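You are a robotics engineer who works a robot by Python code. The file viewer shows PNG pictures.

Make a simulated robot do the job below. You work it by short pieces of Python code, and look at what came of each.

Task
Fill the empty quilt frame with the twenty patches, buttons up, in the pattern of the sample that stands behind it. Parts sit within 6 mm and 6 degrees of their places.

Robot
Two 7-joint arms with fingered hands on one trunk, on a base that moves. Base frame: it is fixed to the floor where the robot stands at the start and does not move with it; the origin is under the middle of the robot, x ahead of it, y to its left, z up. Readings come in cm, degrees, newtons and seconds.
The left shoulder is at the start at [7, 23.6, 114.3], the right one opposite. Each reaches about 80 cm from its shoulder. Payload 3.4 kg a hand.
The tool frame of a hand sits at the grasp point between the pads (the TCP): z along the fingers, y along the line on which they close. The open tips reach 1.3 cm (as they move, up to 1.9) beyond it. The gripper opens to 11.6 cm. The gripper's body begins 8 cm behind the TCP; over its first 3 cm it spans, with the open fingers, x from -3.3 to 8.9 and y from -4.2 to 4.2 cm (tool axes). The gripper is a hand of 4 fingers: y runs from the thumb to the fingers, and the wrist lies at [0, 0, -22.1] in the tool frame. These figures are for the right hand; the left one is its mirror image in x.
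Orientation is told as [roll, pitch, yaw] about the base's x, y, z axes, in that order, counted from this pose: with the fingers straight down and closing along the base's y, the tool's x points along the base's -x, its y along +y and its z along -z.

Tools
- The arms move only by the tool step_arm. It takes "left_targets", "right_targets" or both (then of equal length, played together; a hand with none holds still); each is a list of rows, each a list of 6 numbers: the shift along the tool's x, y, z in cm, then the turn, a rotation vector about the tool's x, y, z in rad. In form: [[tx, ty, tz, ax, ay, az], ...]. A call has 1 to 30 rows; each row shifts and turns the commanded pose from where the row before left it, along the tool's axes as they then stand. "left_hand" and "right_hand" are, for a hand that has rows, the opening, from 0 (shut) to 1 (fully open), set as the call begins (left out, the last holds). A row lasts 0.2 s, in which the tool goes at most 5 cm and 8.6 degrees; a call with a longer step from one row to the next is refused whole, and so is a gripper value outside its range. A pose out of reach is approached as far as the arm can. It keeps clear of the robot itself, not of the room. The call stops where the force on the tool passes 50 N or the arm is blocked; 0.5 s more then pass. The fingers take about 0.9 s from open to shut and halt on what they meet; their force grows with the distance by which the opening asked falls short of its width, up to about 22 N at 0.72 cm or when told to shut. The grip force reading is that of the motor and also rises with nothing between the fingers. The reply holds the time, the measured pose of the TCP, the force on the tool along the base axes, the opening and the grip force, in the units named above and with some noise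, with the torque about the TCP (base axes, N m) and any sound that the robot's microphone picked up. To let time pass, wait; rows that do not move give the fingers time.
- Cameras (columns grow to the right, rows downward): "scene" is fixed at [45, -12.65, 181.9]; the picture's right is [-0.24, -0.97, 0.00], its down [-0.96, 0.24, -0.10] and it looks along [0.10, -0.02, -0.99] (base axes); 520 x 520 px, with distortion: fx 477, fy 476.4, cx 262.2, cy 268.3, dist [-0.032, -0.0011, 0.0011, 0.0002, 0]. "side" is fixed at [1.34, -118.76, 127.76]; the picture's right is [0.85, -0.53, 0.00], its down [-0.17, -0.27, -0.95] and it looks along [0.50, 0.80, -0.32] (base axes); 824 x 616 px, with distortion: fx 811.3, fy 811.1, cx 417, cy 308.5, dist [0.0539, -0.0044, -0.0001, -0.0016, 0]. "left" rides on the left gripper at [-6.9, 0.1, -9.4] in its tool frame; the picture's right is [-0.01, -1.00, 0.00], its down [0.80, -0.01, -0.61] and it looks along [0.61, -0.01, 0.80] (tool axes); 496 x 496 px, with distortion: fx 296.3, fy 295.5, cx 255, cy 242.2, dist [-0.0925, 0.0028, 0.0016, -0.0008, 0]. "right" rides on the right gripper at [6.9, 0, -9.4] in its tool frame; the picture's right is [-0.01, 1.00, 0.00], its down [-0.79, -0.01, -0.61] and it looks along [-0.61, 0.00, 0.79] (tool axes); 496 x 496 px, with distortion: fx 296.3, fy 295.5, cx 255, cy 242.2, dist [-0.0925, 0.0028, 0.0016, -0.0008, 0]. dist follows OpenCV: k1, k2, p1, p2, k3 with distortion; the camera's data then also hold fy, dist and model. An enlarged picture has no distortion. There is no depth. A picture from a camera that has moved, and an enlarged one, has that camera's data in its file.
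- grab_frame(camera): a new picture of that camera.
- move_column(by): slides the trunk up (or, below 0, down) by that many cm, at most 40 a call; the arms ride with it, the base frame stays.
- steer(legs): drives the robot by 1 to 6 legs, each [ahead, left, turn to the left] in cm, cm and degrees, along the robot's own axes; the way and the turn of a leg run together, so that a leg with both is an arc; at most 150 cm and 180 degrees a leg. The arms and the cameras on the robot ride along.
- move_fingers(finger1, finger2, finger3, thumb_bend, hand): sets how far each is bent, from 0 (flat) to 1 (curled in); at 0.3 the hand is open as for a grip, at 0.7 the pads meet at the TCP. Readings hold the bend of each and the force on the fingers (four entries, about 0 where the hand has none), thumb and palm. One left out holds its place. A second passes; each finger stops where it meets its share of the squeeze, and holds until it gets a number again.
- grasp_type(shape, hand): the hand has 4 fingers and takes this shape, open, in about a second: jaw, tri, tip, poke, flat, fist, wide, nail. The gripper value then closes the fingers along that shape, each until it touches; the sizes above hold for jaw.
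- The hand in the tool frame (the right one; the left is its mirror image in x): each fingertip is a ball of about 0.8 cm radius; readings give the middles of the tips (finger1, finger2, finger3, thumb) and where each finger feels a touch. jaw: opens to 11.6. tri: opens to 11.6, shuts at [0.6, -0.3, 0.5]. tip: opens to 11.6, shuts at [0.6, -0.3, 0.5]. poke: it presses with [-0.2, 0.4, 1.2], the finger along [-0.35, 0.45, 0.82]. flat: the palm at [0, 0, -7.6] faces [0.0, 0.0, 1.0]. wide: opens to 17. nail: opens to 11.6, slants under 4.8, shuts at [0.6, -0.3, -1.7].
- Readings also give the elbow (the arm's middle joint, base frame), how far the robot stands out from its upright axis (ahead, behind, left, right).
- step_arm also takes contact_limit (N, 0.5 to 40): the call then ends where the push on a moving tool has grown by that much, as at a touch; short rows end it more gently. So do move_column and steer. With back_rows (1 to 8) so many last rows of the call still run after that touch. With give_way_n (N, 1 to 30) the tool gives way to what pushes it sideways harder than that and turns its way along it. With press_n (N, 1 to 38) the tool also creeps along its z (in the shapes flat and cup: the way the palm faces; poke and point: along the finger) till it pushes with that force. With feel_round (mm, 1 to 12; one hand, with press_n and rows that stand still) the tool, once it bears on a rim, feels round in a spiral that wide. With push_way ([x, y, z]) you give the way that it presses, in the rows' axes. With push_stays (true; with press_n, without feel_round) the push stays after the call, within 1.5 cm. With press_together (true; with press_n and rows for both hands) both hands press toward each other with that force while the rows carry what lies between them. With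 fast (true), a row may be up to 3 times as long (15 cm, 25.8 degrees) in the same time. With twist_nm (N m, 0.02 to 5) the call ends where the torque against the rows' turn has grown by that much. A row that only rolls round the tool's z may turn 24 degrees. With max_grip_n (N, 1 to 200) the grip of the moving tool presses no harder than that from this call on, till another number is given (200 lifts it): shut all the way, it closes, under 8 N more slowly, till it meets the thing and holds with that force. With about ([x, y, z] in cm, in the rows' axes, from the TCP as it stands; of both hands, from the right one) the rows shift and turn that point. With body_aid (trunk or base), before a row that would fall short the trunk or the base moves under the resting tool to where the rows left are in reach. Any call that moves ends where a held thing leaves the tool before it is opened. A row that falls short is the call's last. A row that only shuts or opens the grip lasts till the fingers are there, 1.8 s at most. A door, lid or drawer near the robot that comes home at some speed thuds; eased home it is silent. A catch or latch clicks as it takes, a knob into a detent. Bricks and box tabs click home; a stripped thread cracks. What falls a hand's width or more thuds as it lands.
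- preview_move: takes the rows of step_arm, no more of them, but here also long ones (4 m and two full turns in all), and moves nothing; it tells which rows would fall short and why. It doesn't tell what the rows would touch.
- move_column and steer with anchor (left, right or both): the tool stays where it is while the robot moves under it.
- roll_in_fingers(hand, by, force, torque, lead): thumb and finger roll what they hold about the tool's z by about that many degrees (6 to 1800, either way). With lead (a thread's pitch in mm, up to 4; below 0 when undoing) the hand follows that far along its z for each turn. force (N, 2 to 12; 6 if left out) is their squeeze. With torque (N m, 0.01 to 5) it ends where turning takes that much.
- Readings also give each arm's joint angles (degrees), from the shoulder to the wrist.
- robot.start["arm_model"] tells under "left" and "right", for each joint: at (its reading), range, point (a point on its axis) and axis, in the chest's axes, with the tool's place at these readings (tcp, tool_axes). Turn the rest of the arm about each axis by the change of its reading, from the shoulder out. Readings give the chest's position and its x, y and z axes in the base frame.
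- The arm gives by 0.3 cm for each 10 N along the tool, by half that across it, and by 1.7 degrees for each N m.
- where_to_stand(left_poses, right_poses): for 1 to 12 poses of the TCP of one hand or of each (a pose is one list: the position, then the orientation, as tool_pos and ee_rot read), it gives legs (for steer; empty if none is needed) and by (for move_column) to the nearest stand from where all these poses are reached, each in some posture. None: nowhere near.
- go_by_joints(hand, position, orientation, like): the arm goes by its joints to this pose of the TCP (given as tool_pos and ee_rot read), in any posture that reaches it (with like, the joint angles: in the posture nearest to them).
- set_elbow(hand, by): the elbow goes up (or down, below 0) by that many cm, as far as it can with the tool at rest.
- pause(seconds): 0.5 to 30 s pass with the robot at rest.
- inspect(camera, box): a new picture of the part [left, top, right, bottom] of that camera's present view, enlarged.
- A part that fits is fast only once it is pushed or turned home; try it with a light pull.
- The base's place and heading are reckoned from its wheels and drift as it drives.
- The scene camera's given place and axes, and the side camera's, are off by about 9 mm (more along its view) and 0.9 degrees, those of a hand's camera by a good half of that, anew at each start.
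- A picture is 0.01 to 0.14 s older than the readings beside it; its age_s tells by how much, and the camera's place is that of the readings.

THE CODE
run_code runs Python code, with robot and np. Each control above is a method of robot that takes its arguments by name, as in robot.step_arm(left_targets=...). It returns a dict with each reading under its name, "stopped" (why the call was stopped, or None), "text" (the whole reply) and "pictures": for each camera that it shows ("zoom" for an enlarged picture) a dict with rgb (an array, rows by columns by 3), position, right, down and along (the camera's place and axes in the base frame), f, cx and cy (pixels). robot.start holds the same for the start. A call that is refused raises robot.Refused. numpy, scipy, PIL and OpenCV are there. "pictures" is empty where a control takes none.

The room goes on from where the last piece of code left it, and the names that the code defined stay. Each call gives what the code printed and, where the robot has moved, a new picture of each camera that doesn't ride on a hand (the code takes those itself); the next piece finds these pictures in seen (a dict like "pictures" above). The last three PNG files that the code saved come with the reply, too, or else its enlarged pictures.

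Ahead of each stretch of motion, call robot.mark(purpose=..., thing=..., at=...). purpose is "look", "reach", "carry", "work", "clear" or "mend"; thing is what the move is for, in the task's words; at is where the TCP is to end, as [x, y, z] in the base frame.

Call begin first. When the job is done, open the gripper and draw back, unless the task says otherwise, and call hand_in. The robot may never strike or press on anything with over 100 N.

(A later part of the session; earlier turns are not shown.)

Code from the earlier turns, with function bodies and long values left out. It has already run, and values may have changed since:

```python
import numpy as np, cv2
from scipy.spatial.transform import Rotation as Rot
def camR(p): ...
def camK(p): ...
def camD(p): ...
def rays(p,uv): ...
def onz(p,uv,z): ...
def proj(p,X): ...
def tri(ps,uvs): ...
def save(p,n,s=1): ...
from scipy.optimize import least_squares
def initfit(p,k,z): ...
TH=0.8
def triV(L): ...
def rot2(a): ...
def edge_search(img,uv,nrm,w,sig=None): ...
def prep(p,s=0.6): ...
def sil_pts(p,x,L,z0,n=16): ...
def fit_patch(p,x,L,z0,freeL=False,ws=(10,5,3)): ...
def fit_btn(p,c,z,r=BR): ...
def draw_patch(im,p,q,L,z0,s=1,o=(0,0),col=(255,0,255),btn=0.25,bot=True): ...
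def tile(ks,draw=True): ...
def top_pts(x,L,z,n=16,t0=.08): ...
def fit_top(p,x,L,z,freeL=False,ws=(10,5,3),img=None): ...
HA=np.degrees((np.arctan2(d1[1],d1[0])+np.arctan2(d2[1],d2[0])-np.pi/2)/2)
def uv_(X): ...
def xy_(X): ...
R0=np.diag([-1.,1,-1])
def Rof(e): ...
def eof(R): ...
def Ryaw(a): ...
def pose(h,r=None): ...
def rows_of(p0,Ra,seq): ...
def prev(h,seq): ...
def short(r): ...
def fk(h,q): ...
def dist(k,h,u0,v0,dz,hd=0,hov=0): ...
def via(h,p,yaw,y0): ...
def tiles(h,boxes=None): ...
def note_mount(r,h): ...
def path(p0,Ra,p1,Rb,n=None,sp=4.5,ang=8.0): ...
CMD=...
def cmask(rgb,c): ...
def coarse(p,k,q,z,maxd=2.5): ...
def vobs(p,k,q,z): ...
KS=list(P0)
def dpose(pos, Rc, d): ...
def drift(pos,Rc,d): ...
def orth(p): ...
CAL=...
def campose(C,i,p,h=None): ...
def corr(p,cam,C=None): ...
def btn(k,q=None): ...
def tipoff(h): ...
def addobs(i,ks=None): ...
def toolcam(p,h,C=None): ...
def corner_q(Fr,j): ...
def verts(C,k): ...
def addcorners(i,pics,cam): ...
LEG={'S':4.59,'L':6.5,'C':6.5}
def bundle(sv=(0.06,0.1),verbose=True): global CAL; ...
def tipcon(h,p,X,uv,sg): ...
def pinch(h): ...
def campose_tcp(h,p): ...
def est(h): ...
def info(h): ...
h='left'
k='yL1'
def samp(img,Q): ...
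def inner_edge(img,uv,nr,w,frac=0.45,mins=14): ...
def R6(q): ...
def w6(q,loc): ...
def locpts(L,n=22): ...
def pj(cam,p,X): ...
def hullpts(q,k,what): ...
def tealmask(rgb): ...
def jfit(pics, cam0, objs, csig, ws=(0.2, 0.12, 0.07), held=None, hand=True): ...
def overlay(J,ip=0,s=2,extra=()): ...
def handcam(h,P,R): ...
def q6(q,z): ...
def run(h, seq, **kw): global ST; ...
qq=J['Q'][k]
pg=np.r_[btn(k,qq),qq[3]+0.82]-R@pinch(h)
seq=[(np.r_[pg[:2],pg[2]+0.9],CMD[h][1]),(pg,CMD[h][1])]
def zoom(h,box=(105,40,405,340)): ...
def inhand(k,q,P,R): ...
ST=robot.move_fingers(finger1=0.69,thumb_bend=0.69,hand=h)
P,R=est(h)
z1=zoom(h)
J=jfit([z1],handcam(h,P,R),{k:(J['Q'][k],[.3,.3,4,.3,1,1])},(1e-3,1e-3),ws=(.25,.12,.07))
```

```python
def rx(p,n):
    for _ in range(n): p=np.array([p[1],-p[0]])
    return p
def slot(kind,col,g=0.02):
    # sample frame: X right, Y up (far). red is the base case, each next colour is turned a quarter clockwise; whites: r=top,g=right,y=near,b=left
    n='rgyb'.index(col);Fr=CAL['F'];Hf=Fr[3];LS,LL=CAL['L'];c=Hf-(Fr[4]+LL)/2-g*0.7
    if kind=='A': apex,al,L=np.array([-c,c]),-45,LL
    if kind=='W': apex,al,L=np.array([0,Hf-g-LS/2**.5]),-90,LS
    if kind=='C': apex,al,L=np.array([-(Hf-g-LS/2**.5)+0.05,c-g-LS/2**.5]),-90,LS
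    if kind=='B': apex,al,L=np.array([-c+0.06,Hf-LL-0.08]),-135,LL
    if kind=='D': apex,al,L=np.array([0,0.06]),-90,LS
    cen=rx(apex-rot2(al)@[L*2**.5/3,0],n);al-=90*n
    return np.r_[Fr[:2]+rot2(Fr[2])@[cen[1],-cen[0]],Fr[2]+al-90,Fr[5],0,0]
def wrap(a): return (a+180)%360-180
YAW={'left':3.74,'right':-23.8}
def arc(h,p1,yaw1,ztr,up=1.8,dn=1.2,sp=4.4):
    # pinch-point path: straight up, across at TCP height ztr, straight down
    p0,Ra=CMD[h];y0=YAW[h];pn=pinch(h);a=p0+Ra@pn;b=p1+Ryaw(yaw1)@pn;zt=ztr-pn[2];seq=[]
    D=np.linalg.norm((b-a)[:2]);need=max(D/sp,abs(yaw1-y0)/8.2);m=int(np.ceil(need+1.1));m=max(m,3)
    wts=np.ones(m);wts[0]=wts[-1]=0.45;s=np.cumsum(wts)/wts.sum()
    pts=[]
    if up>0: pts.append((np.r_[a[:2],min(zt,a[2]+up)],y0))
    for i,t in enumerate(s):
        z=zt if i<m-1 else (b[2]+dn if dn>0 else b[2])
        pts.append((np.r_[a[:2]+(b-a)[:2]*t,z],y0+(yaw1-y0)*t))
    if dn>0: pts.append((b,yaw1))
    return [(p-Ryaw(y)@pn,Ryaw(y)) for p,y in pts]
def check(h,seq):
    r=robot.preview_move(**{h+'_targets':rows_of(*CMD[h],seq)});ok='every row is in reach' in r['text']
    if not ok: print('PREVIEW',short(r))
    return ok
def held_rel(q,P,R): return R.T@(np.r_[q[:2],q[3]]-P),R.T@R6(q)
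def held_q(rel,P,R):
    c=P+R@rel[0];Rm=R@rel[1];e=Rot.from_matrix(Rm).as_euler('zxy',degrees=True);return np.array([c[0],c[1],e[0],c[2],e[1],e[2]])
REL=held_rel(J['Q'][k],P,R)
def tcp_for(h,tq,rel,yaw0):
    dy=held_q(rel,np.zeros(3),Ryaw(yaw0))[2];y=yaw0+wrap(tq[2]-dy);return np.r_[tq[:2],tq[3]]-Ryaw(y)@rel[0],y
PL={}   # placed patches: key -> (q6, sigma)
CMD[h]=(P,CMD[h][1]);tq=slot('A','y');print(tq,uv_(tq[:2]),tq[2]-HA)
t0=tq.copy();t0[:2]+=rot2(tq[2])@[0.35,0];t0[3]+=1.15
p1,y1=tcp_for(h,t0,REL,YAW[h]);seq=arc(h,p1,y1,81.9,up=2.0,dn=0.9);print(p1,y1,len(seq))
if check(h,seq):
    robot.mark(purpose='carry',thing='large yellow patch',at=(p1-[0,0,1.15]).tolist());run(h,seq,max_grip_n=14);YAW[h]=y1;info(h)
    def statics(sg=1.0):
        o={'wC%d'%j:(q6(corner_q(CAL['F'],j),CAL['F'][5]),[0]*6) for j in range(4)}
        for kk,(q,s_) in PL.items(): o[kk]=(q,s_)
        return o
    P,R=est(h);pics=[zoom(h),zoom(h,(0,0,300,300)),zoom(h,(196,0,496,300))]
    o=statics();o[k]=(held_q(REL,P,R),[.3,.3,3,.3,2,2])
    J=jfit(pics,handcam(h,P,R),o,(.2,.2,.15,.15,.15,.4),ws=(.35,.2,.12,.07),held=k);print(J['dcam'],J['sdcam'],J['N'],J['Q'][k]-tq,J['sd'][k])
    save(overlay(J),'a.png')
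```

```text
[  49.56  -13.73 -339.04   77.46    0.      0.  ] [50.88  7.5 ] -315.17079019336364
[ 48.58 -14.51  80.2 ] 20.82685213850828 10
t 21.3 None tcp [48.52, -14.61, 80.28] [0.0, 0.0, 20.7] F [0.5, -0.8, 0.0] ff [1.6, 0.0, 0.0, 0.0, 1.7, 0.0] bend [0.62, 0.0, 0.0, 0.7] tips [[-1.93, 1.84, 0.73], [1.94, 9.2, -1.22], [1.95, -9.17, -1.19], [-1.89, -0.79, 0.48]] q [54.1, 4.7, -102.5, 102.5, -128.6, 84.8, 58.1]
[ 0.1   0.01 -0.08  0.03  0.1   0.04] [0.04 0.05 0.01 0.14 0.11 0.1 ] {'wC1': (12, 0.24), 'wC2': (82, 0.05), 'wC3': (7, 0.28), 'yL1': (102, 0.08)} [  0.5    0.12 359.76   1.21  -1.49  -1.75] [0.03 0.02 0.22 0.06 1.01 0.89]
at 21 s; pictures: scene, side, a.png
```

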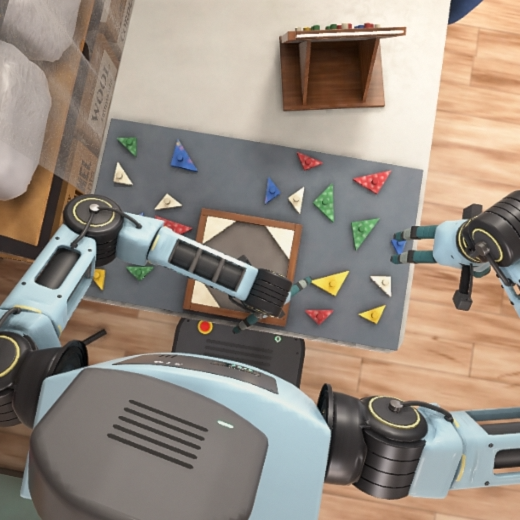

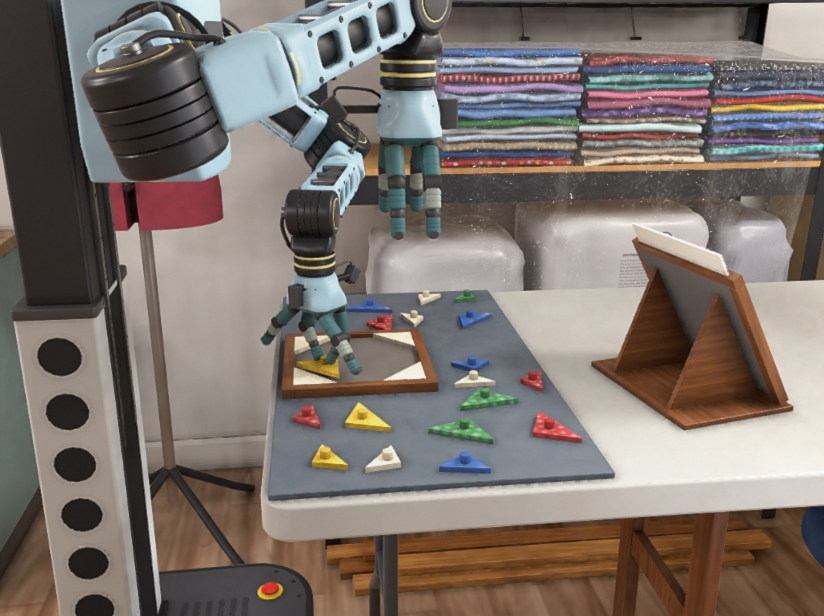

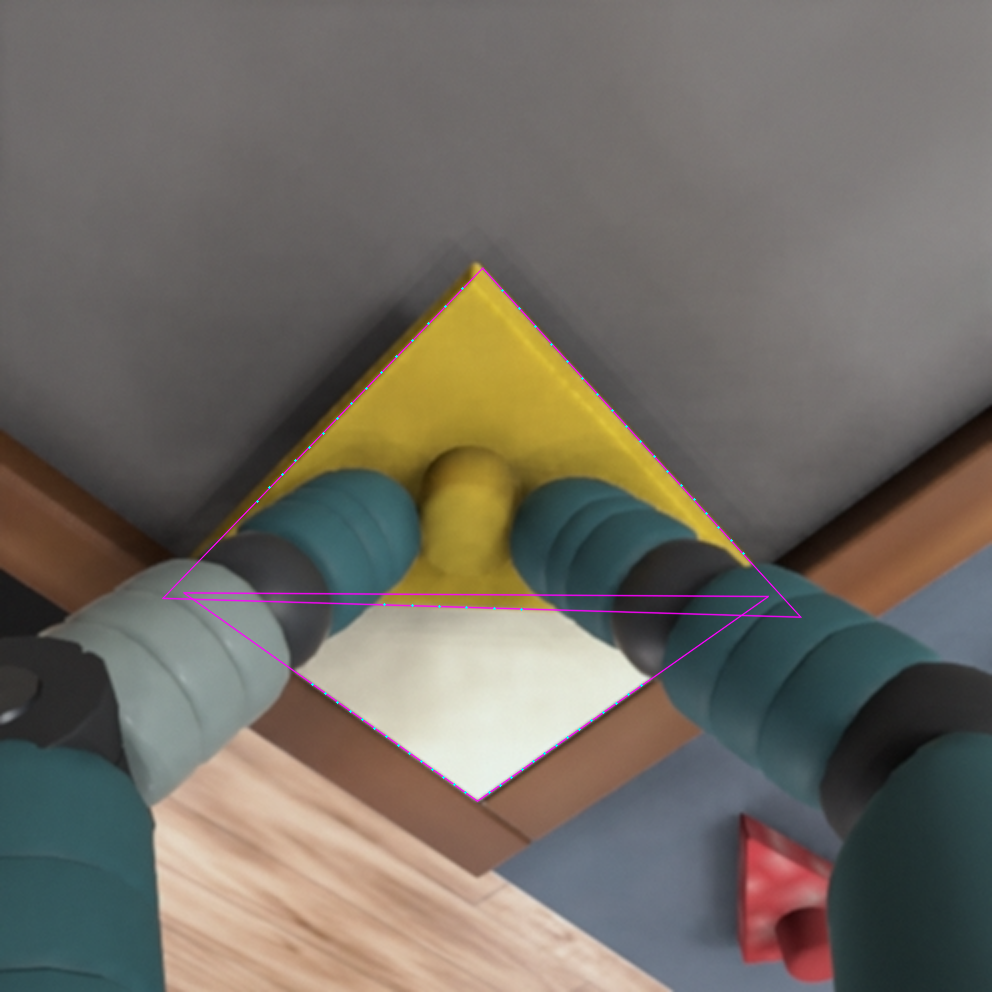

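```python
def sidemask(rgb,c):
    hsv=cv2.cvtColor(rgb,cv2.COLOR_RGB2HSV_FULL).astype(float);H=hsv[...,0]*360/256;Sa=hsv[...,1]/255;V=hsv[...,2]/255
    if c=='w': return np.ones(V.shape,bool)
    hm={'r':(H<12)|(H>335),'y':(H>35)&(H<70),'b':(H>205)&(H<255),'g':(H>85)&(H<160)}[c]
    return (hm&(Sa>0.42))|(V<0.14)
def jfit(pics,cam0,objs,csig,ws=(0.2,0.12,0.07),held=None,hand=True):
    ks=list(objs);cs=set(k[0] for k in ks)
    pre=[(p,prep(p,0.7),{c:cmask(p['rgb'],c) for c in cs},tealmask(p['rgb']) if hand else np.zeros(p['rgb'].shape[:2],bool),{c:sidemask(p['rgb'],c) for c in cs}) for p in pics]
    idx={};x=[0.]*6
    for k in ks:
        fr=np.where(np.array(objs[k][1])>0)[0];idx[k]=(fr,np.arange(len(x),len(x)+len(fr)));x+=[0.]*len(fr)
    x=np.array(x);sig=np.concatenate([np.repeat(csig,3) if len(csig)==2 else csig]+[np.array(objs[k][1],float)[idx[k][0]] for k in ks])
    def un(x):
        Q={}
        for k in ks: q=np.array(objs[k][0],float);q[idx[k][0]]+=x[idx[k][1]];Q[k]=q
        Rw=Rot.from_rotvec(np.radians(x[3:6])).as_matrix();return (cam0[0]+x[:3],cam0[1]@Rw.T),Q
    LP={k:locpts(LEG[k[1]]) for k in ks}
    for w in ws:
        cam,Q=un(x);M=[]
        for ip,(p,img,cm,teal,sm) in enumerate(pre):
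            Hh,W=teal.shape;occ=teal.astype(np.uint8)
            def fill(o,X):
                if ((X-cam[0])@cam[1][2]).min()>1:
                    hl=cv2.convexHull(np.clip(pj(cam,p,X),-5000,5000).astype(np.int32));cv2.fillConvexPoly(o,hl,1);cv2.polylines(o,[hl],True,1,7 if hand else 3)
            for k in ks:
                if k[1]!='C' and (held is None or k==held): fill(occ,hullpts(Q[k],k,'btn'))
            occh=occ.copy()
            if held:
                for k in ks:
                    if k[1]!='C': fill(occ,hullpts(Q[k],k,'btn'))
                fill(occ,hullpts(Q[held],held,'body'))
            for k in ks:
                loc,dr=LP[k];X=w6(Q[k],loc);dep=(X-cam[0])@cam[1][2];uv=pj(cam,p,X)
                ok=(dep>2)&(uv[:,0]>10)&(uv[:,1]>10)&(uv[:,0]<W-11)&(uv[:,1]<Hh-11)
                if not ok.any(): continue
                t=pj(cam,p,w6(Q[k],loc+0.05*dr))-uv;t/=np.linalg.norm(t,axis=1,keepdims=True)+1e-9;nr=np.c_[t[:,1],-t[:,0]]
                inn=pj(cam,p,w6(Q[k],loc+0.1*np.c_[-dr[:,1],dr[:,0],dr[:,2]]))-uv;nr*=-np.sign((inn*nr).sum(1))[:,None]
                sw=((pj(cam,p,w6(Q[k],loc-[0,0,TH]))-uv)*nr).sum(1)
                ii=np.where(ok)[0];e,g=inner_edge(img,uv[ii],nr[ii],max(2.0,w*np.median(p['f']/dep[ii])),frac=0.35)
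                o=occh if k==held else occ
                def at(m,P): P=np.clip(np.round(P).astype(int),0,[W-1,Hh-1]);return m[P[:,1],P[:,0]]
                g&=(at(o,e)==0)&at(cm[k[0]],e-3*nr[ii])&(at(o,e+3*nr[ii])==0)
                lc=loc[ii].copy()
                if k==held or len(ks)==1 or k[0]=='y':
                    bot=(sw[ii]>1.5)&~at(sm[k[0]],e+np.clip(sw[ii]*0.5,1.8,3)[:,None]*nr[ii])
                    if k==held or len(ks)==1: lc[bot,2]=-TH
                    else: g&=~(bot&(sw[ii]>3.5))
                if g.sum()>2: M.append((ip,k,lc[g],e[g],nr[ii][g]))
        def res(x,det=False):
            cam,Q=un(x);RR={k:R6(Q[k]) for k in set(m[1] for m in M)}
            r=[((pj(cam,pre[ip][0],loc@RR[k].T+Q[k][[0,1,3]])-e)*nr).sum(1)/0.9 for ip,k,loc,e,nr in M]
            if det: return r
            r=np.concatenate(r) if r else np.zeros(0);r=np.sign(r)*np.sqrt(np.log1p(r*r) if w<0.1 else 2*(np.sqrt(1+r*r)-1))
            return np.r_[r,x/sig]
        s=least_squares(res,x,max_nfev=15);x=s.x
    cam,Q=un(x);cov=np.linalg.inv(s.jac.T@s.jac);sd=np.sqrt(np.diag(cov));r=res(x,True);SDs={};N={}
    for k in ks:
        v=np.zeros(6);v[idx[k][0]]=sd[idx[k][1]];SDs[k]=v;rr=[a for a,m in zip(r,M) if m[1]==k]
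        if rr: rr=np.concatenate(rr);N[k]=(len(rr),round(float(np.median(np.abs(rr))*.9),2))
    return dict(cam=cam,Q=Q,sd=SDs,N=N,dcam=x[:6],sdcam=sd[:6],M=M,pics=pics)
def derr(q,tq):
    d=rot2(-tq[2])@(q[:2]-tq[:2]);t=rot2(-tq[2])@q[4:6];return np.r_[d,wrap(q[2]-tq[2]),q[3]-tq[3],t]
o[k]=(held_q(REL,P,R),[.3,.3,3,.3,4,4])
J=jfit(pics,handcam(h,P,R),o,(.2,.2,.15,.15,.15,.4),ws=(.35,.2,.15,.12,.07),held=k);print(J['dcam'],J['N'],derr(J['Q'][k],tq),J['sd'][k])
im1=overlay(J,s=1.5)
def shift_to(h,q,t):
    # TCP pose that takes the held patch from q to t (planar + z)
    p0,Ra=CMD[h];dy=wrap(t[2]-q[2]);Rz=Rot.from_euler('z',dy,degrees=True).as_matrix();c=np.r_[q[:2],q[3]]
    return np.r_[t[:2],t[3]]+Rz@(p0-c),Rz@Ra,dy
CMD[h]=(P+J['dcam'][:3],CMD[h][1])
t0=tq.copy();t0[:2]+=rot2(tq[2])@[0.3,0];t0[3]-=0.03
p1,R1,dy=shift_to(h,J['Q'][k],t0);print(p1-CMD[h][0],dy)
run(h,[(p1+[0,0,0.5],R1),(p1,R1)]);YAW[h]+=dy;info(h)
P,R=est(h);pics=[zoom(h),zoom(h,(0,0,300,300)),zoom(h,(196,0,496,300))]
o=statics();o[k]=(t0,[.3,.3,3,.1,2,2])
J=jfit(pics,handcam(h,P,R),o,(.2,.2,.15,.15,.15,.4),ws=(.3,.2,.12,.07),held=k);print(J['dcam'],J['N'],derr(J['Q'][k],tq),J['sd'][k])
save(np.hstack([im1,overlay(J,s=1.5)]),'a.png')
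```

```text
[ 0.11  0.01 -0.08  0.03  0.11  0.04] {'wC1': (12, 0.22), 'wC2': (82, 0.05), 'wC3': (7, 0.29), 'yL1': (79, 0.11)} [ 0.26  0.1  -0.19  0.83 -2.8  -1.21] [0.04 0.02 0.31 0.09 1.13 1.42]
[ 0.07 -0.08 -0.86] 0.19189177543182723
t 22.0 None tcp [48.63, -14.7, 79.38] [0.1, 0.0, 21.1] F [0.3, -0.4, -0.2] ff [1.7, 0.0, 0.0, 0.1, 1.7, 0.0] bend [0.62, 0.0, 0.0, 0.7] tips [[-1.93, 1.84, 0.73], [1.94, 9.2, -1.22], [1.95, -9.17, -1.19], [-1.89, -0.79, 0.48]] q [53.4, 4.4, -102.9, 100.8, -129.1, 83.8, 57.8]
[ 0.06  0.08 -0.05  0.06  0.06  0.13] {'wC1': (7, 0.12), 'wC2': (97, 0.05), 'wC3': (6, 0.25), 'yL1': (95, 0.15)} [ 0.35 -0.07 -0.37  0.12 -1.13  0.42] [0.03 0.02 0.24 0.06 1.05 0.99]
at 22 s; pictures: scene, side, a.png
```

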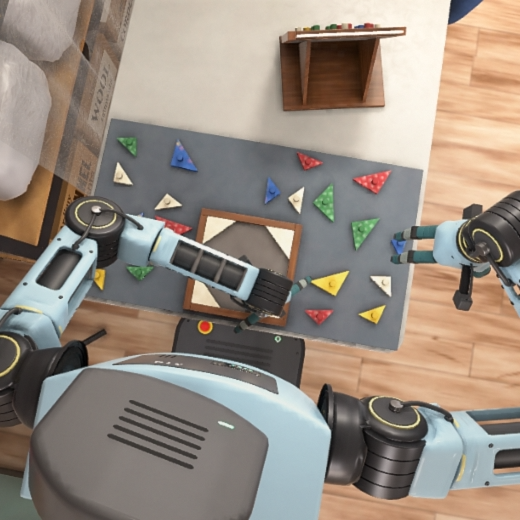

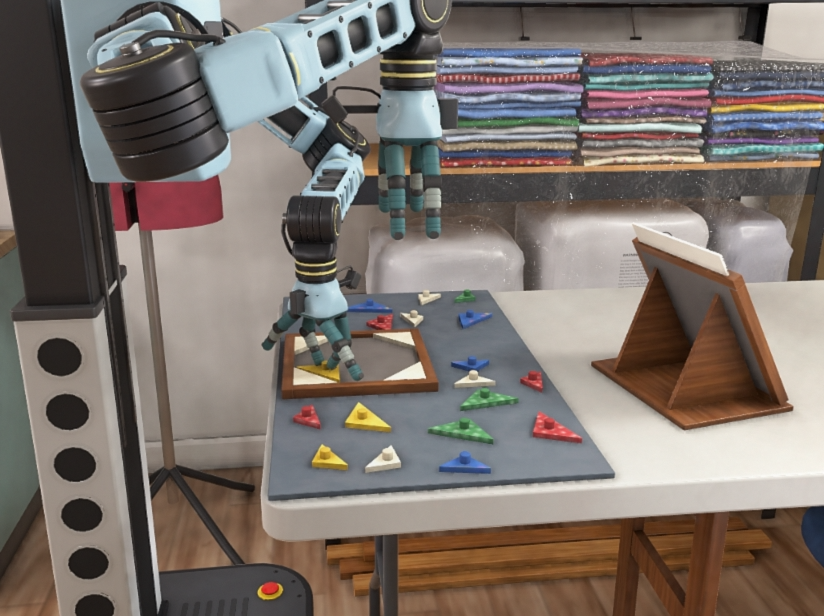

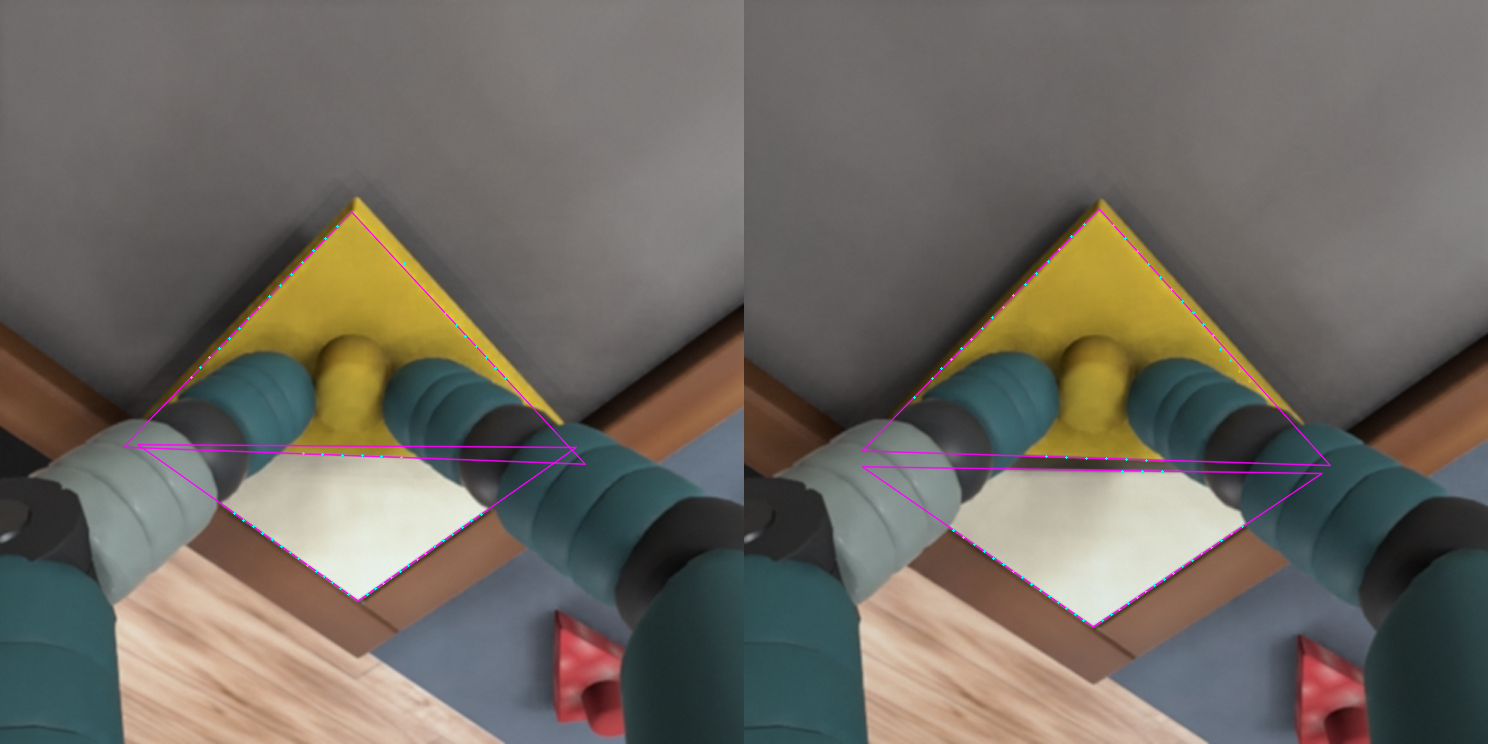

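```python
def heldfit(h,k,rel,pics=None,sg=(.25,.25,3,.04,3,3),P=None,R=None,ws=(.3,.2,.12,.07)):
    if P is None: P,R=est(h)
    pics=pics or [zoom(h),zoom(h,(0,0,300,300)),zoom(h,(196,0,496,300))]
    cs=(.2,.2,.15,.12,.12,.4)
    o=statics();o[k]=(held_q(rel,P,R),list(sg))
    J=jfit(pics,handcam(h,P,R),o,cs,ws=ws[:2],held=k)
    # second pass: hand pose moved onto the frame, so that the grip's depth prior holds
    P2=P+J['dcam'][:3];q=J['Q'][k].copy();q[3]=held_q(rel,P2,R)[3];q[4:6]=o[k][0][4:6];o[k]=(q,list(sg))
    J=jfit(pics,handcam(h,P2,R),o,(.2,.2,.03,.12,.12,.4),ws=ws[1:],held=k);J['P']=P2+J['dcam'][:3];J['R']=Rot.from_rotvec(np.radians(J['dcam'][3:])).as_matrix()@R;J['d']=np.r_[J['P']-P,J['dcam'][3:]]
    return J
J=heldfit(h,k,REL,pics,P=P,R=R);print(J['d'],J['N'],derr(J['Q'][k],tq),J['sd'][k])
CMD[h]=(J['P'],CMD[h][1])
t1=tq.copy();t1[3]-=0.06;t1[:2]-=rot2(tq[2])@[0.03,0];t0=t1.copy();t0[:2]+=rot2(tq[2])@[0.25,0]
pa,Ra_,dy=shift_to(h,J['Q'][k],t0);p1,R1,dy=shift_to(h,J['Q'][k],t1);print(p1-CMD[h][0],dy)
run(h,[(pa,Ra_),(p1,R1)]);YAW[h]+=dy;info(h)
J=heldfit(h,k,REL);print(J['d'],J['N'],derr(J['Q'][k],tq),J['sd'][k])
save(np.hstack([cv2.resize(J['pics'][0]['rgb'],None,fx=1.5,fy=1.5),overlay(J,s=1.5)]),'a.png')
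```

```text
[ 0.07  0.09 -0.05  0.03  0.06  0.15] {'wC1': (7, 0.13), 'wC2': (94, 0.05), 'wC3': (6, 0.35), 'yL1': (94, 0.12)} [ 0.43 -0.08 -0.03  0.31 -1.88 -2.21] [0.02 0.01 0.25 0.03 1.04 0.68]
[-0.46 -0.09 -0.37] 0.030281064083396814
t 22.8 None tcp [48.25, -14.6, 79.13] [0.1, -0.1, 21.1] F [2.5, -0.4, 1.0] ff [1.5, 0.0, 0.0, 0.0, 1.9, 0.0] bend [0.62, 0.0, 0.0, 0.7] tips [[-1.93, 1.84, 0.73], [1.94, 9.2, -1.22], [1.95, -9.17, -1.19], [-1.89, -0.79, 0.48]] q [53.0, 3.9, -103.4, 100.5, -129.6, 83.7, 58.3]
[ 0.02  0.03 -0.02  0.04  0.04  0.06] {'wC1': (5, 0.24), 'wC2': (83, 0.05), 'wC3': (4, 0.48), 'yL1': (99, 0.12)} [ 0.04  0.1  -0.18  0.03  0.05 -1.18] [0.02 0.01 0.23 0.03 1.11 0.71]
at 23 s; pictures: scene, side, a.png
```

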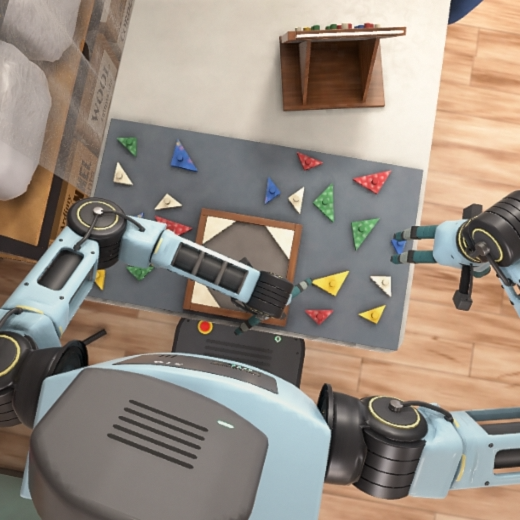

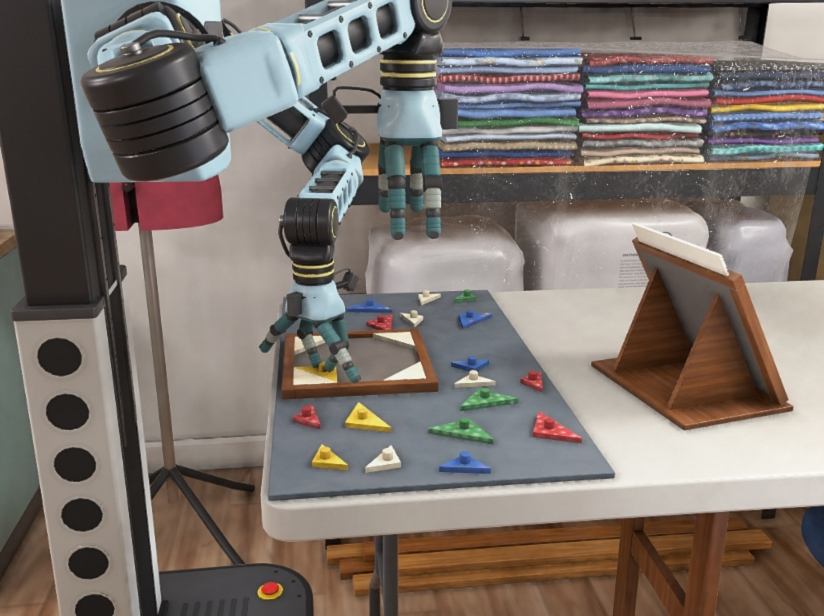

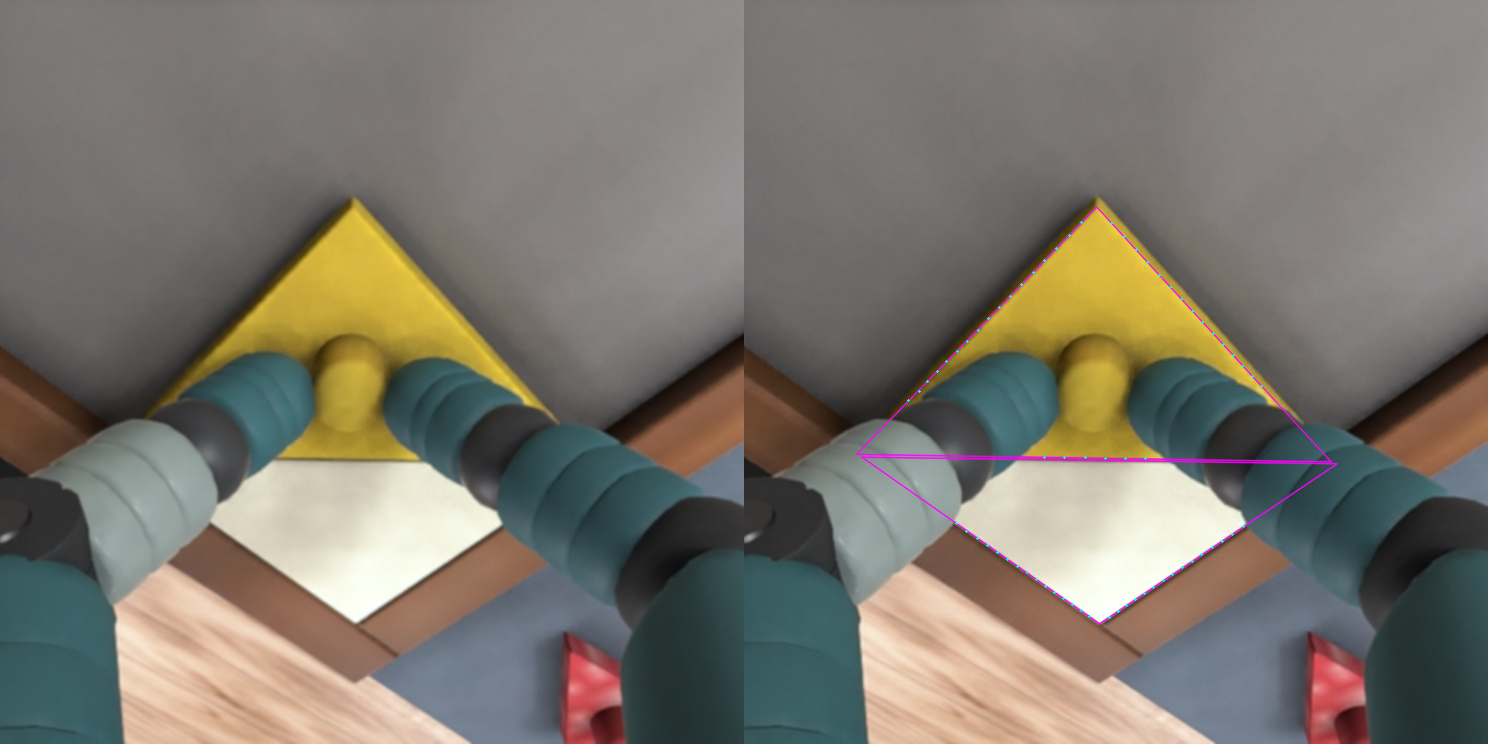

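```python
CMD[h]=(J['P'],CMD[h][1]);t1=J['Q'][k].copy();t1[:2]=tq[:2]+rot2(tq[2])@[0.07,0.0];t1[2]=tq[2];t1[3]-=0.03
p1,R1,dy=shift_to(h,J['Q'][k],t1);run(h,[(p1,R1)]);YAW[h]+=dy;info(h)
robot.mark(purpose='clear',thing='large yellow patch',at=p1.tolist())
ST=robot.move_fingers(finger1=0.6,thumb_bend=0.6,hand=h);info(h)
def placedfit(h,k,q0,pics=None):
    P,R=est(h);pics=pics or [zoom(h),zoom(h,(0,0,300,300)),zoom(h,(196,0,496,300))]
    o=statics();q0=q0.copy();q0[3]=CAL['F'][5];q0[4:]=0;o[k]=(q0,[.2,.2,2,0.0,0,0])
    J=jfit(pics,handcam(h,P,R),o,(.2,.2,.15,.12,.12,.4),ws=(.25,.12,.07));J['P']=P+J['dcam'][:3];return J
J=placedfit(h,k,t1);print(J['dcam'],J['N'],derr(J['Q'][k],tq),J['sd'][k])
save(np.hstack([cv2.resize(J['pics'][0]['rgb'],None,fx=1.5,fy=1.5),overlay(J,s=1.5)]),'a.png')
```

```text
t 23.2 None tcp [48.21, -14.69, 78.95] [0.1, 0.0, 21.1] F [1.2, 0.0, 2.3] ff [1.9, 0.1, 0.0, 0.0, 1.8, 0.1] bend [0.62, 0.0, 0.0, 0.7] tips [[-1.93, 1.84, 0.73], [1.94, 9.2, -1.22], [1.95, -9.17, -1.19], [-1.89, -0.79, 0.48]] q [53.0, 3.9, -103.4, 100.4, -129.5, 83.6, 58.2]
t 24.6 None tcp [48.1, -14.48, 79.2] [0.2, -0.1, 21.2] F [-0.6, 1.2, 3.9] ff [4.1, 0.0, 0.0, 0.0, 0.0, 0.0] bend [0.59, 0.0, 0.0, 0.6] tips [[-1.83, 2.33, 0.83], [1.94, 9.2, -1.22], [1.95, -9.17, -1.19], [-1.91, -2.19, 0.49]] q [53.0, 3.9, -103.3, 100.3, -129.3, 83.7, 58.1]
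[ 0.2  -0.04 -0.08 -0.04  0.1   0.06] {'wC1': (5, 0.53), 'wC2': (127, 0.08), 'wC3': (5, 2.1), 'yL1': (98, 0.09)} [ 0.07  0.09 -0.31  0.    0.    0.  ] [0.01 0.01 0.18 0.   0.   0.  ]
at 25 s; pictures: scene, side, a.png
```

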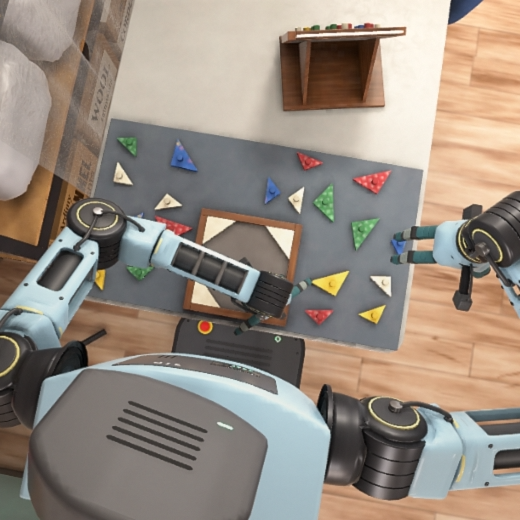

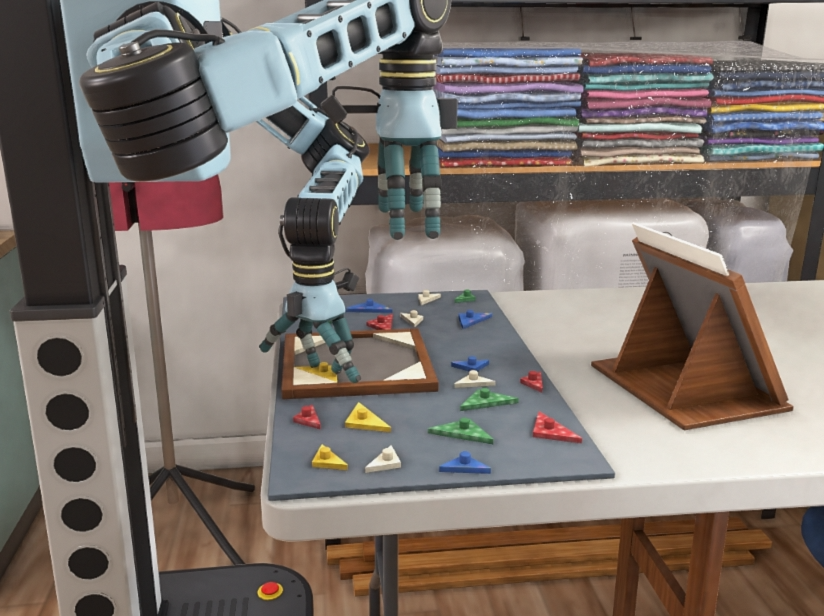

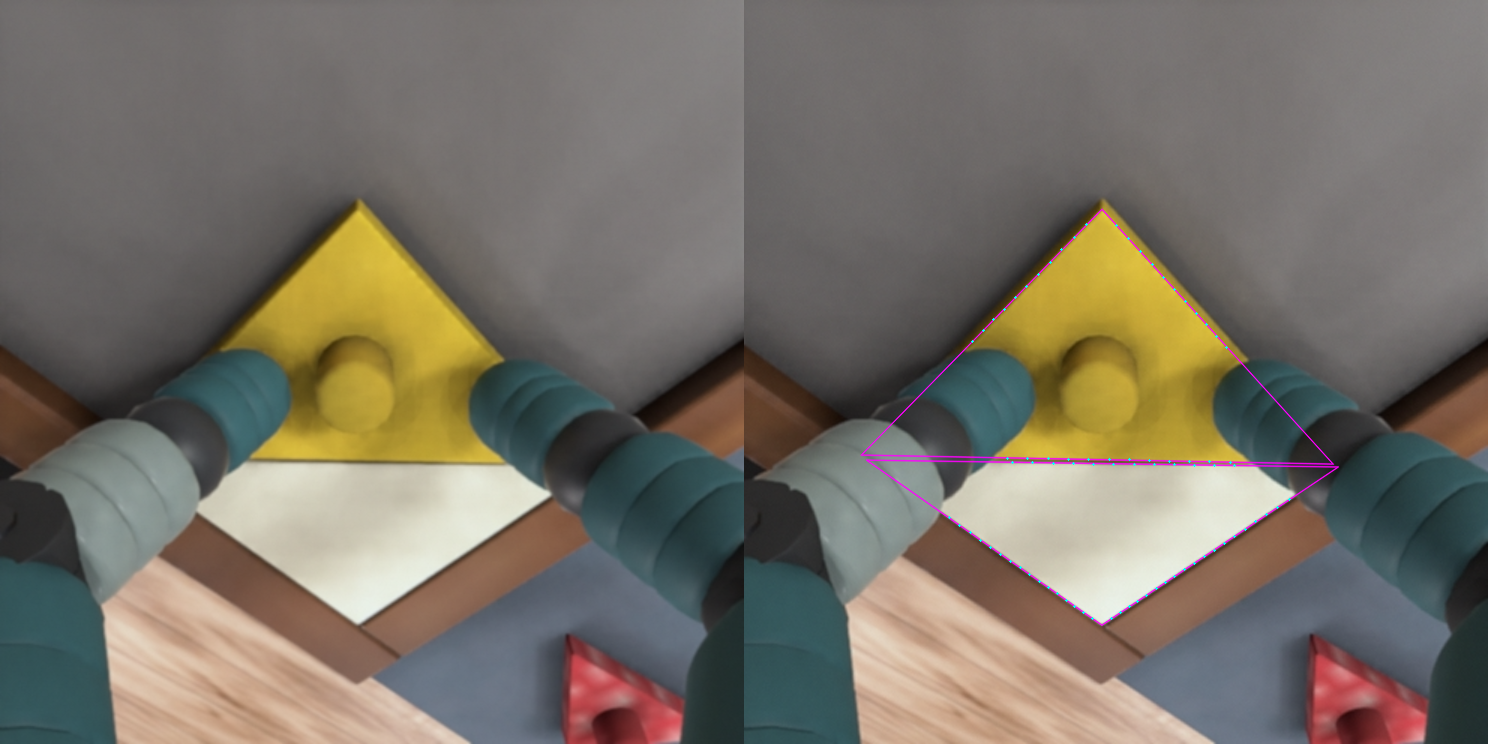

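```python
PL[k]=(J['Q'][k],[.03,.03,.3,0,0,0]);SLOT={k:tq};CMD[h]=(J['P'],CMD[h][1]);DONE=[k]
def idle_clear(h,p,R,skip=()):
    # least room between the spare fingertips and any button
    sg=1 if h=='left' else -1;T=[p+R@np.array([1.94*sg,y,-1.2]) for y in(9.2,-9.2)];m=9
    for kk in KS:
        if kk in skip: continue
        q=PL[kk][0] if kk in PL else q6(CAL['P'][kk],CAL['z']);b=btn(kk,q)
        for t in T: m=min(m,np.hypot(max(0,np.linalg.norm(t[:2]-b)-.72),max(0,t[2]-q[3]-1.2))-0.87)
    return round(m,2)
GZ=1.55
def grasp_pose(h,k,q,yaw):
    R=Ryaw(yaw);pn=pinch(h).copy();pn[2]=GZ;return np.r_[btn(k,q),q[3]]-R@pn,R
def pick_yaw(h,k,tq):
    a=CAL['P'][k][2];dy=wrap(tq[2]-a);lo,hi=(-125,150) if h=='left' else (30,305);opts=[]
    for n in range(-3,4):
        y=a+180*n
        if lo<=y-HA<=hi and lo<=y+dy-HA<=hi: opts.append((abs(y-YAW[h]),y))
    return min(opts)[1],dy
NAME={'r':'red','g':'green','b':'blue','y':'yellow','w':'white'}
def nm(k): return ('large ' if k[1]=='L' else 'small ')+NAME[k[0]]+' patch'
k='bL2';tq=slot('A','b');y,dy=pick_yaw(h,k,tq);pg,Rg=grasp_pose(h,k,q6(CAL['P'][k],CAL['z']),y);print(y-HA,dy,idle_clear(h,pg,Rg,[k]))
seq=arc(h,pg+[0,0,1.7],y,81.2,up=1.7,dn=0)
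if check(h,seq):
    robot.mark(purpose='reach',thing=nm(k),at=pg.tolist());run(h,seq);YAW[h]=y;info(h)
    ZS=robot.inspect(camera='scene',box=[180,205,305,330])['pictures']['zoom'];save(np.hstack([ZS['rgb'][:496],zoom(h)['rgb']]),'a.png',1.5)
```

```text
79.46319496908413 -124.63398516244774 1.39
t 27.8 None tcp [70.6, 10.44, 79.85] [0.1, 0.0, 55.6] F [-0.3, 0.8, -0.4] ff [0.0, 0.1, 0.0, 0.0, 0.0, 0.0] bend [0.6, 0.0, 0.0, 0.6] tips [[-1.9, 2.2, 0.46], [1.94, 9.2, -1.22], [1.95, -9.17, -1.19], [-1.91, -2.19, 0.49]] q [56.0, 65.6, -94.7, 118.1, -121.3, 66.4, 49.1]
at 28 s; pictures: scene, side, a.png
```

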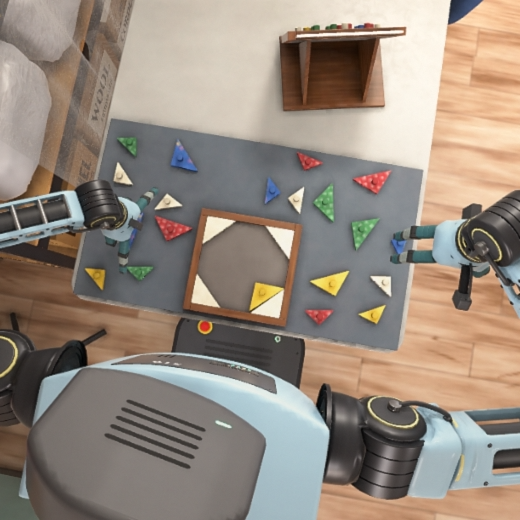

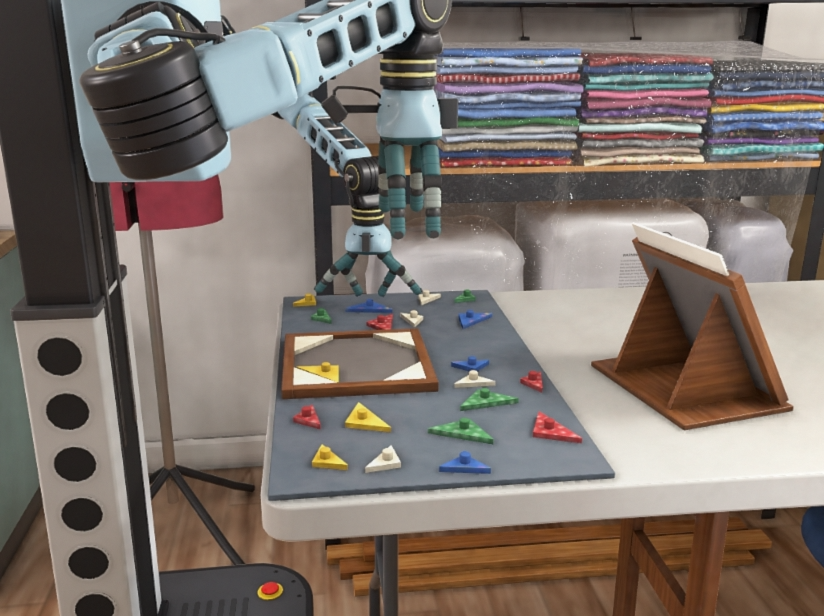

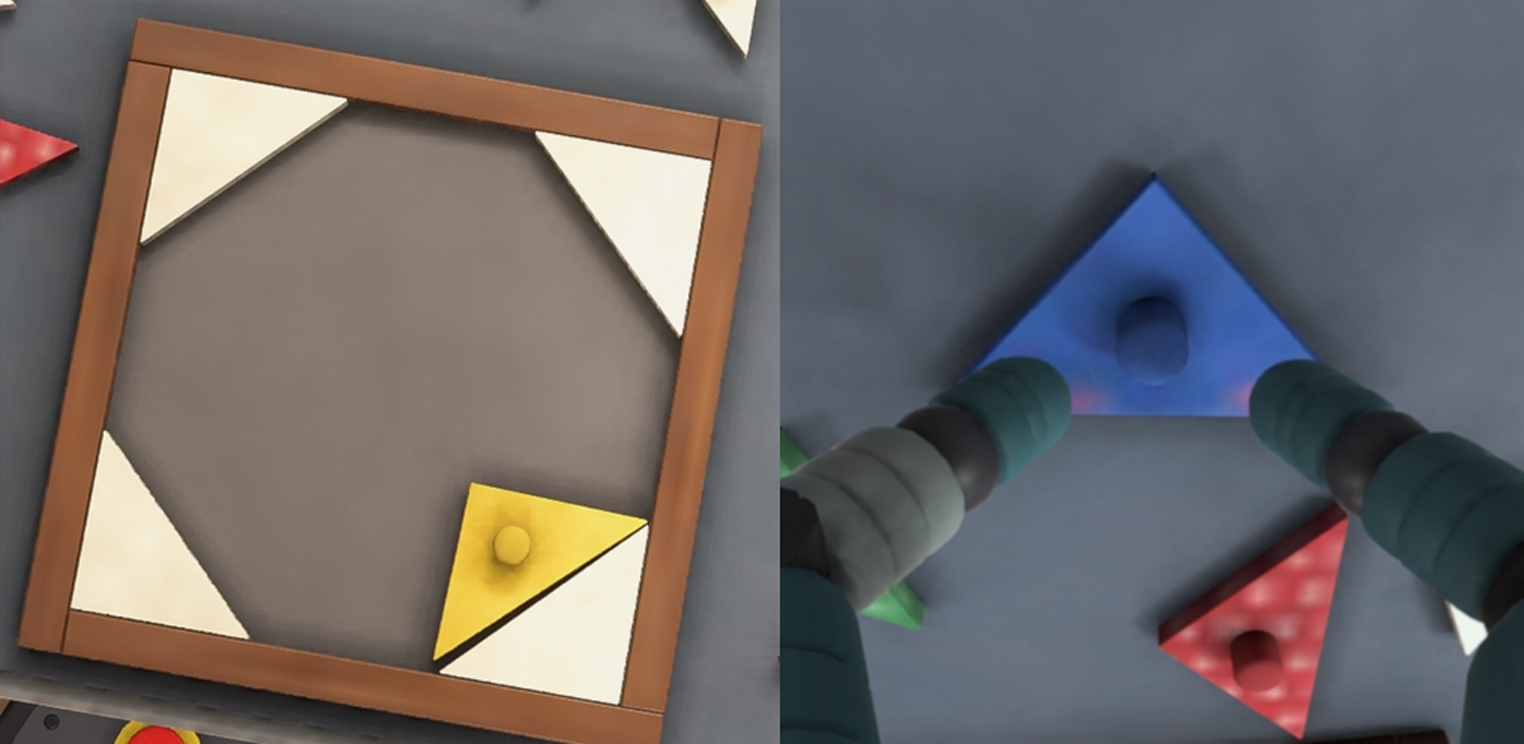

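```python
print('elbow',uv_(ST['left_elbow']))
def scenefit(keys=None,loose=(),box=(180,205,305,330),show=True):
    p=robot.inspect(camera='scene',box=list(box))['pictures']['zoom'];pc_=corr(p,'scene');o={'wC%d'%j:(q6(corner_q(CAL['F'],j),CAL['F'][5]),[0]*6) for j in range(4)}
    for kk in PL: o[kk]=(PL[kk][0],[.15,.15,2,0,0,0])
    J=jfit([p],(pc_['position'],camR(pc_)),o,(.3,.3,1e-3,1e-3,1e-3,.3),ws=(.25,.15,.09,.07),hand=False)
    print('scene',J['dcam'],{kk:J['N'].get(kk) for kk in o if kk[1]=='C'})
    for kk in PL: print(' ',kk,derr(J['Q'][kk],SLOT[kk])[:3],J['N'].get(kk))
    return J
JS=scenefit();PL['yL1']=(JS['Q']['yL1'],[.03,.03,.3,0,0,0])
def pickfit(h,k,q0=None,sg=(.3,.3,2,.2,0,0)):
    P,R=est(h);J=jfit([zoom(h)],handcam(h,P,R),{k:(q6(CAL['P'][k],CAL['z']) if q0 is None else q0,list(sg))},(1e-3,1e-3),ws=(.35,.2,.12,.07));J['P'],J['R']=P,R;return J
J=pickfit(h,k);qq=J['Q'][k];print(qq-q6(CAL['P'][k],CAL['z']),J['N'],J['sd'][k])
CMD[h]=(J['P'],CMD[h][1]);pn=pinch(h).copy();pn[2]=GZ;pg=np.r_[btn(k,qq),qq[3]]-J['R']@pn
run(h,[(pg+[0,0,0.7],CMD[h][1]),(pg,CMD[h][1])],max_grip_n=200);info(h)
J=pickfit(h,k,qq);print(inhand(k,J['Q'][k],J['P'],J['R']),J['N'])
if max(ST[h+'_finger forces'])<0.4:
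    ST=robot.move_fingers(finger1=0.667,thumb_bend=0.667,hand=h);info(h);print([l for l in ST['text'].split('\n') if 'touch' in l])
    q1=J['Q'][k];J=pickfit(h,k,q1,(.3,.3,3,.05,1,1));print(inhand(k,J['Q'][k],J['P'],J['R']),J['N'])
save(overlay(J,s=1.5),'a.png')
```

```text
elbow [ 44.43  60.65 115.37]
scene [ 0.   -0.01 -0.   -0.    0.    0.02] {'wC0': (66, 0.06), 'wC1': (66, 0.08), 'wC2': (66, 0.1), 'wC3': (66, 0.06)}
  yL1 [ 0.21 -0.12 -2.  ] (66, 0.13)
[-0.14 -0.09 -0.01 -0.08  0.    0.  ] {'bL2': (41, 0.08)} [0.01 0.01 0.18 0.04 0.   0.  ]
t 28.5 None tcp [70.5, 10.52, 78.17] [0.1, 0.0, 55.6] F [0.1, -0.8, 0.9] ff [0.1, 0.0, 0.0, 0.0, 0.0, 0.0] bend [0.6, 0.0, 0.0, 0.6] tips [[-1.9, 2.2, 0.46], [1.94, 9.2, -1.22], [1.95, -9.17, -1.19], [-1.91, -2.19, 0.49]] q [57.6, 64.2, -98.7, 116.0, -122.0, 63.7, 49.9]
[-2.    0.06  1.51 -0.1  -0.04  0.17] {'bL2': (28, 0.16)}
t 29.4 None tcp [70.55, 10.46, 78.12] [0.1, 0.0, 55.6] F [0.1, 0.6, 0.7] ff [0.3, 0.0, 0.0, 0.0, 0.2, 0.0] bend [0.66, 0.0, 0.0, 0.66] tips [[-1.92, 1.4, 0.47], [1.94, 9.2, -1.22], [1.95, -9.17, -1.19], [-1.86, -1.43, 0.49]] q [57.5, 64.1, -98.7, 115.9, -122.1, 63.7, 50.0]
[]
[-2.04 -0.02  1.47 -0.23  0.06 -0.02] {'bL2': (39, 0.08)}
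at 29 s; pictures: scene, side, a.png
```

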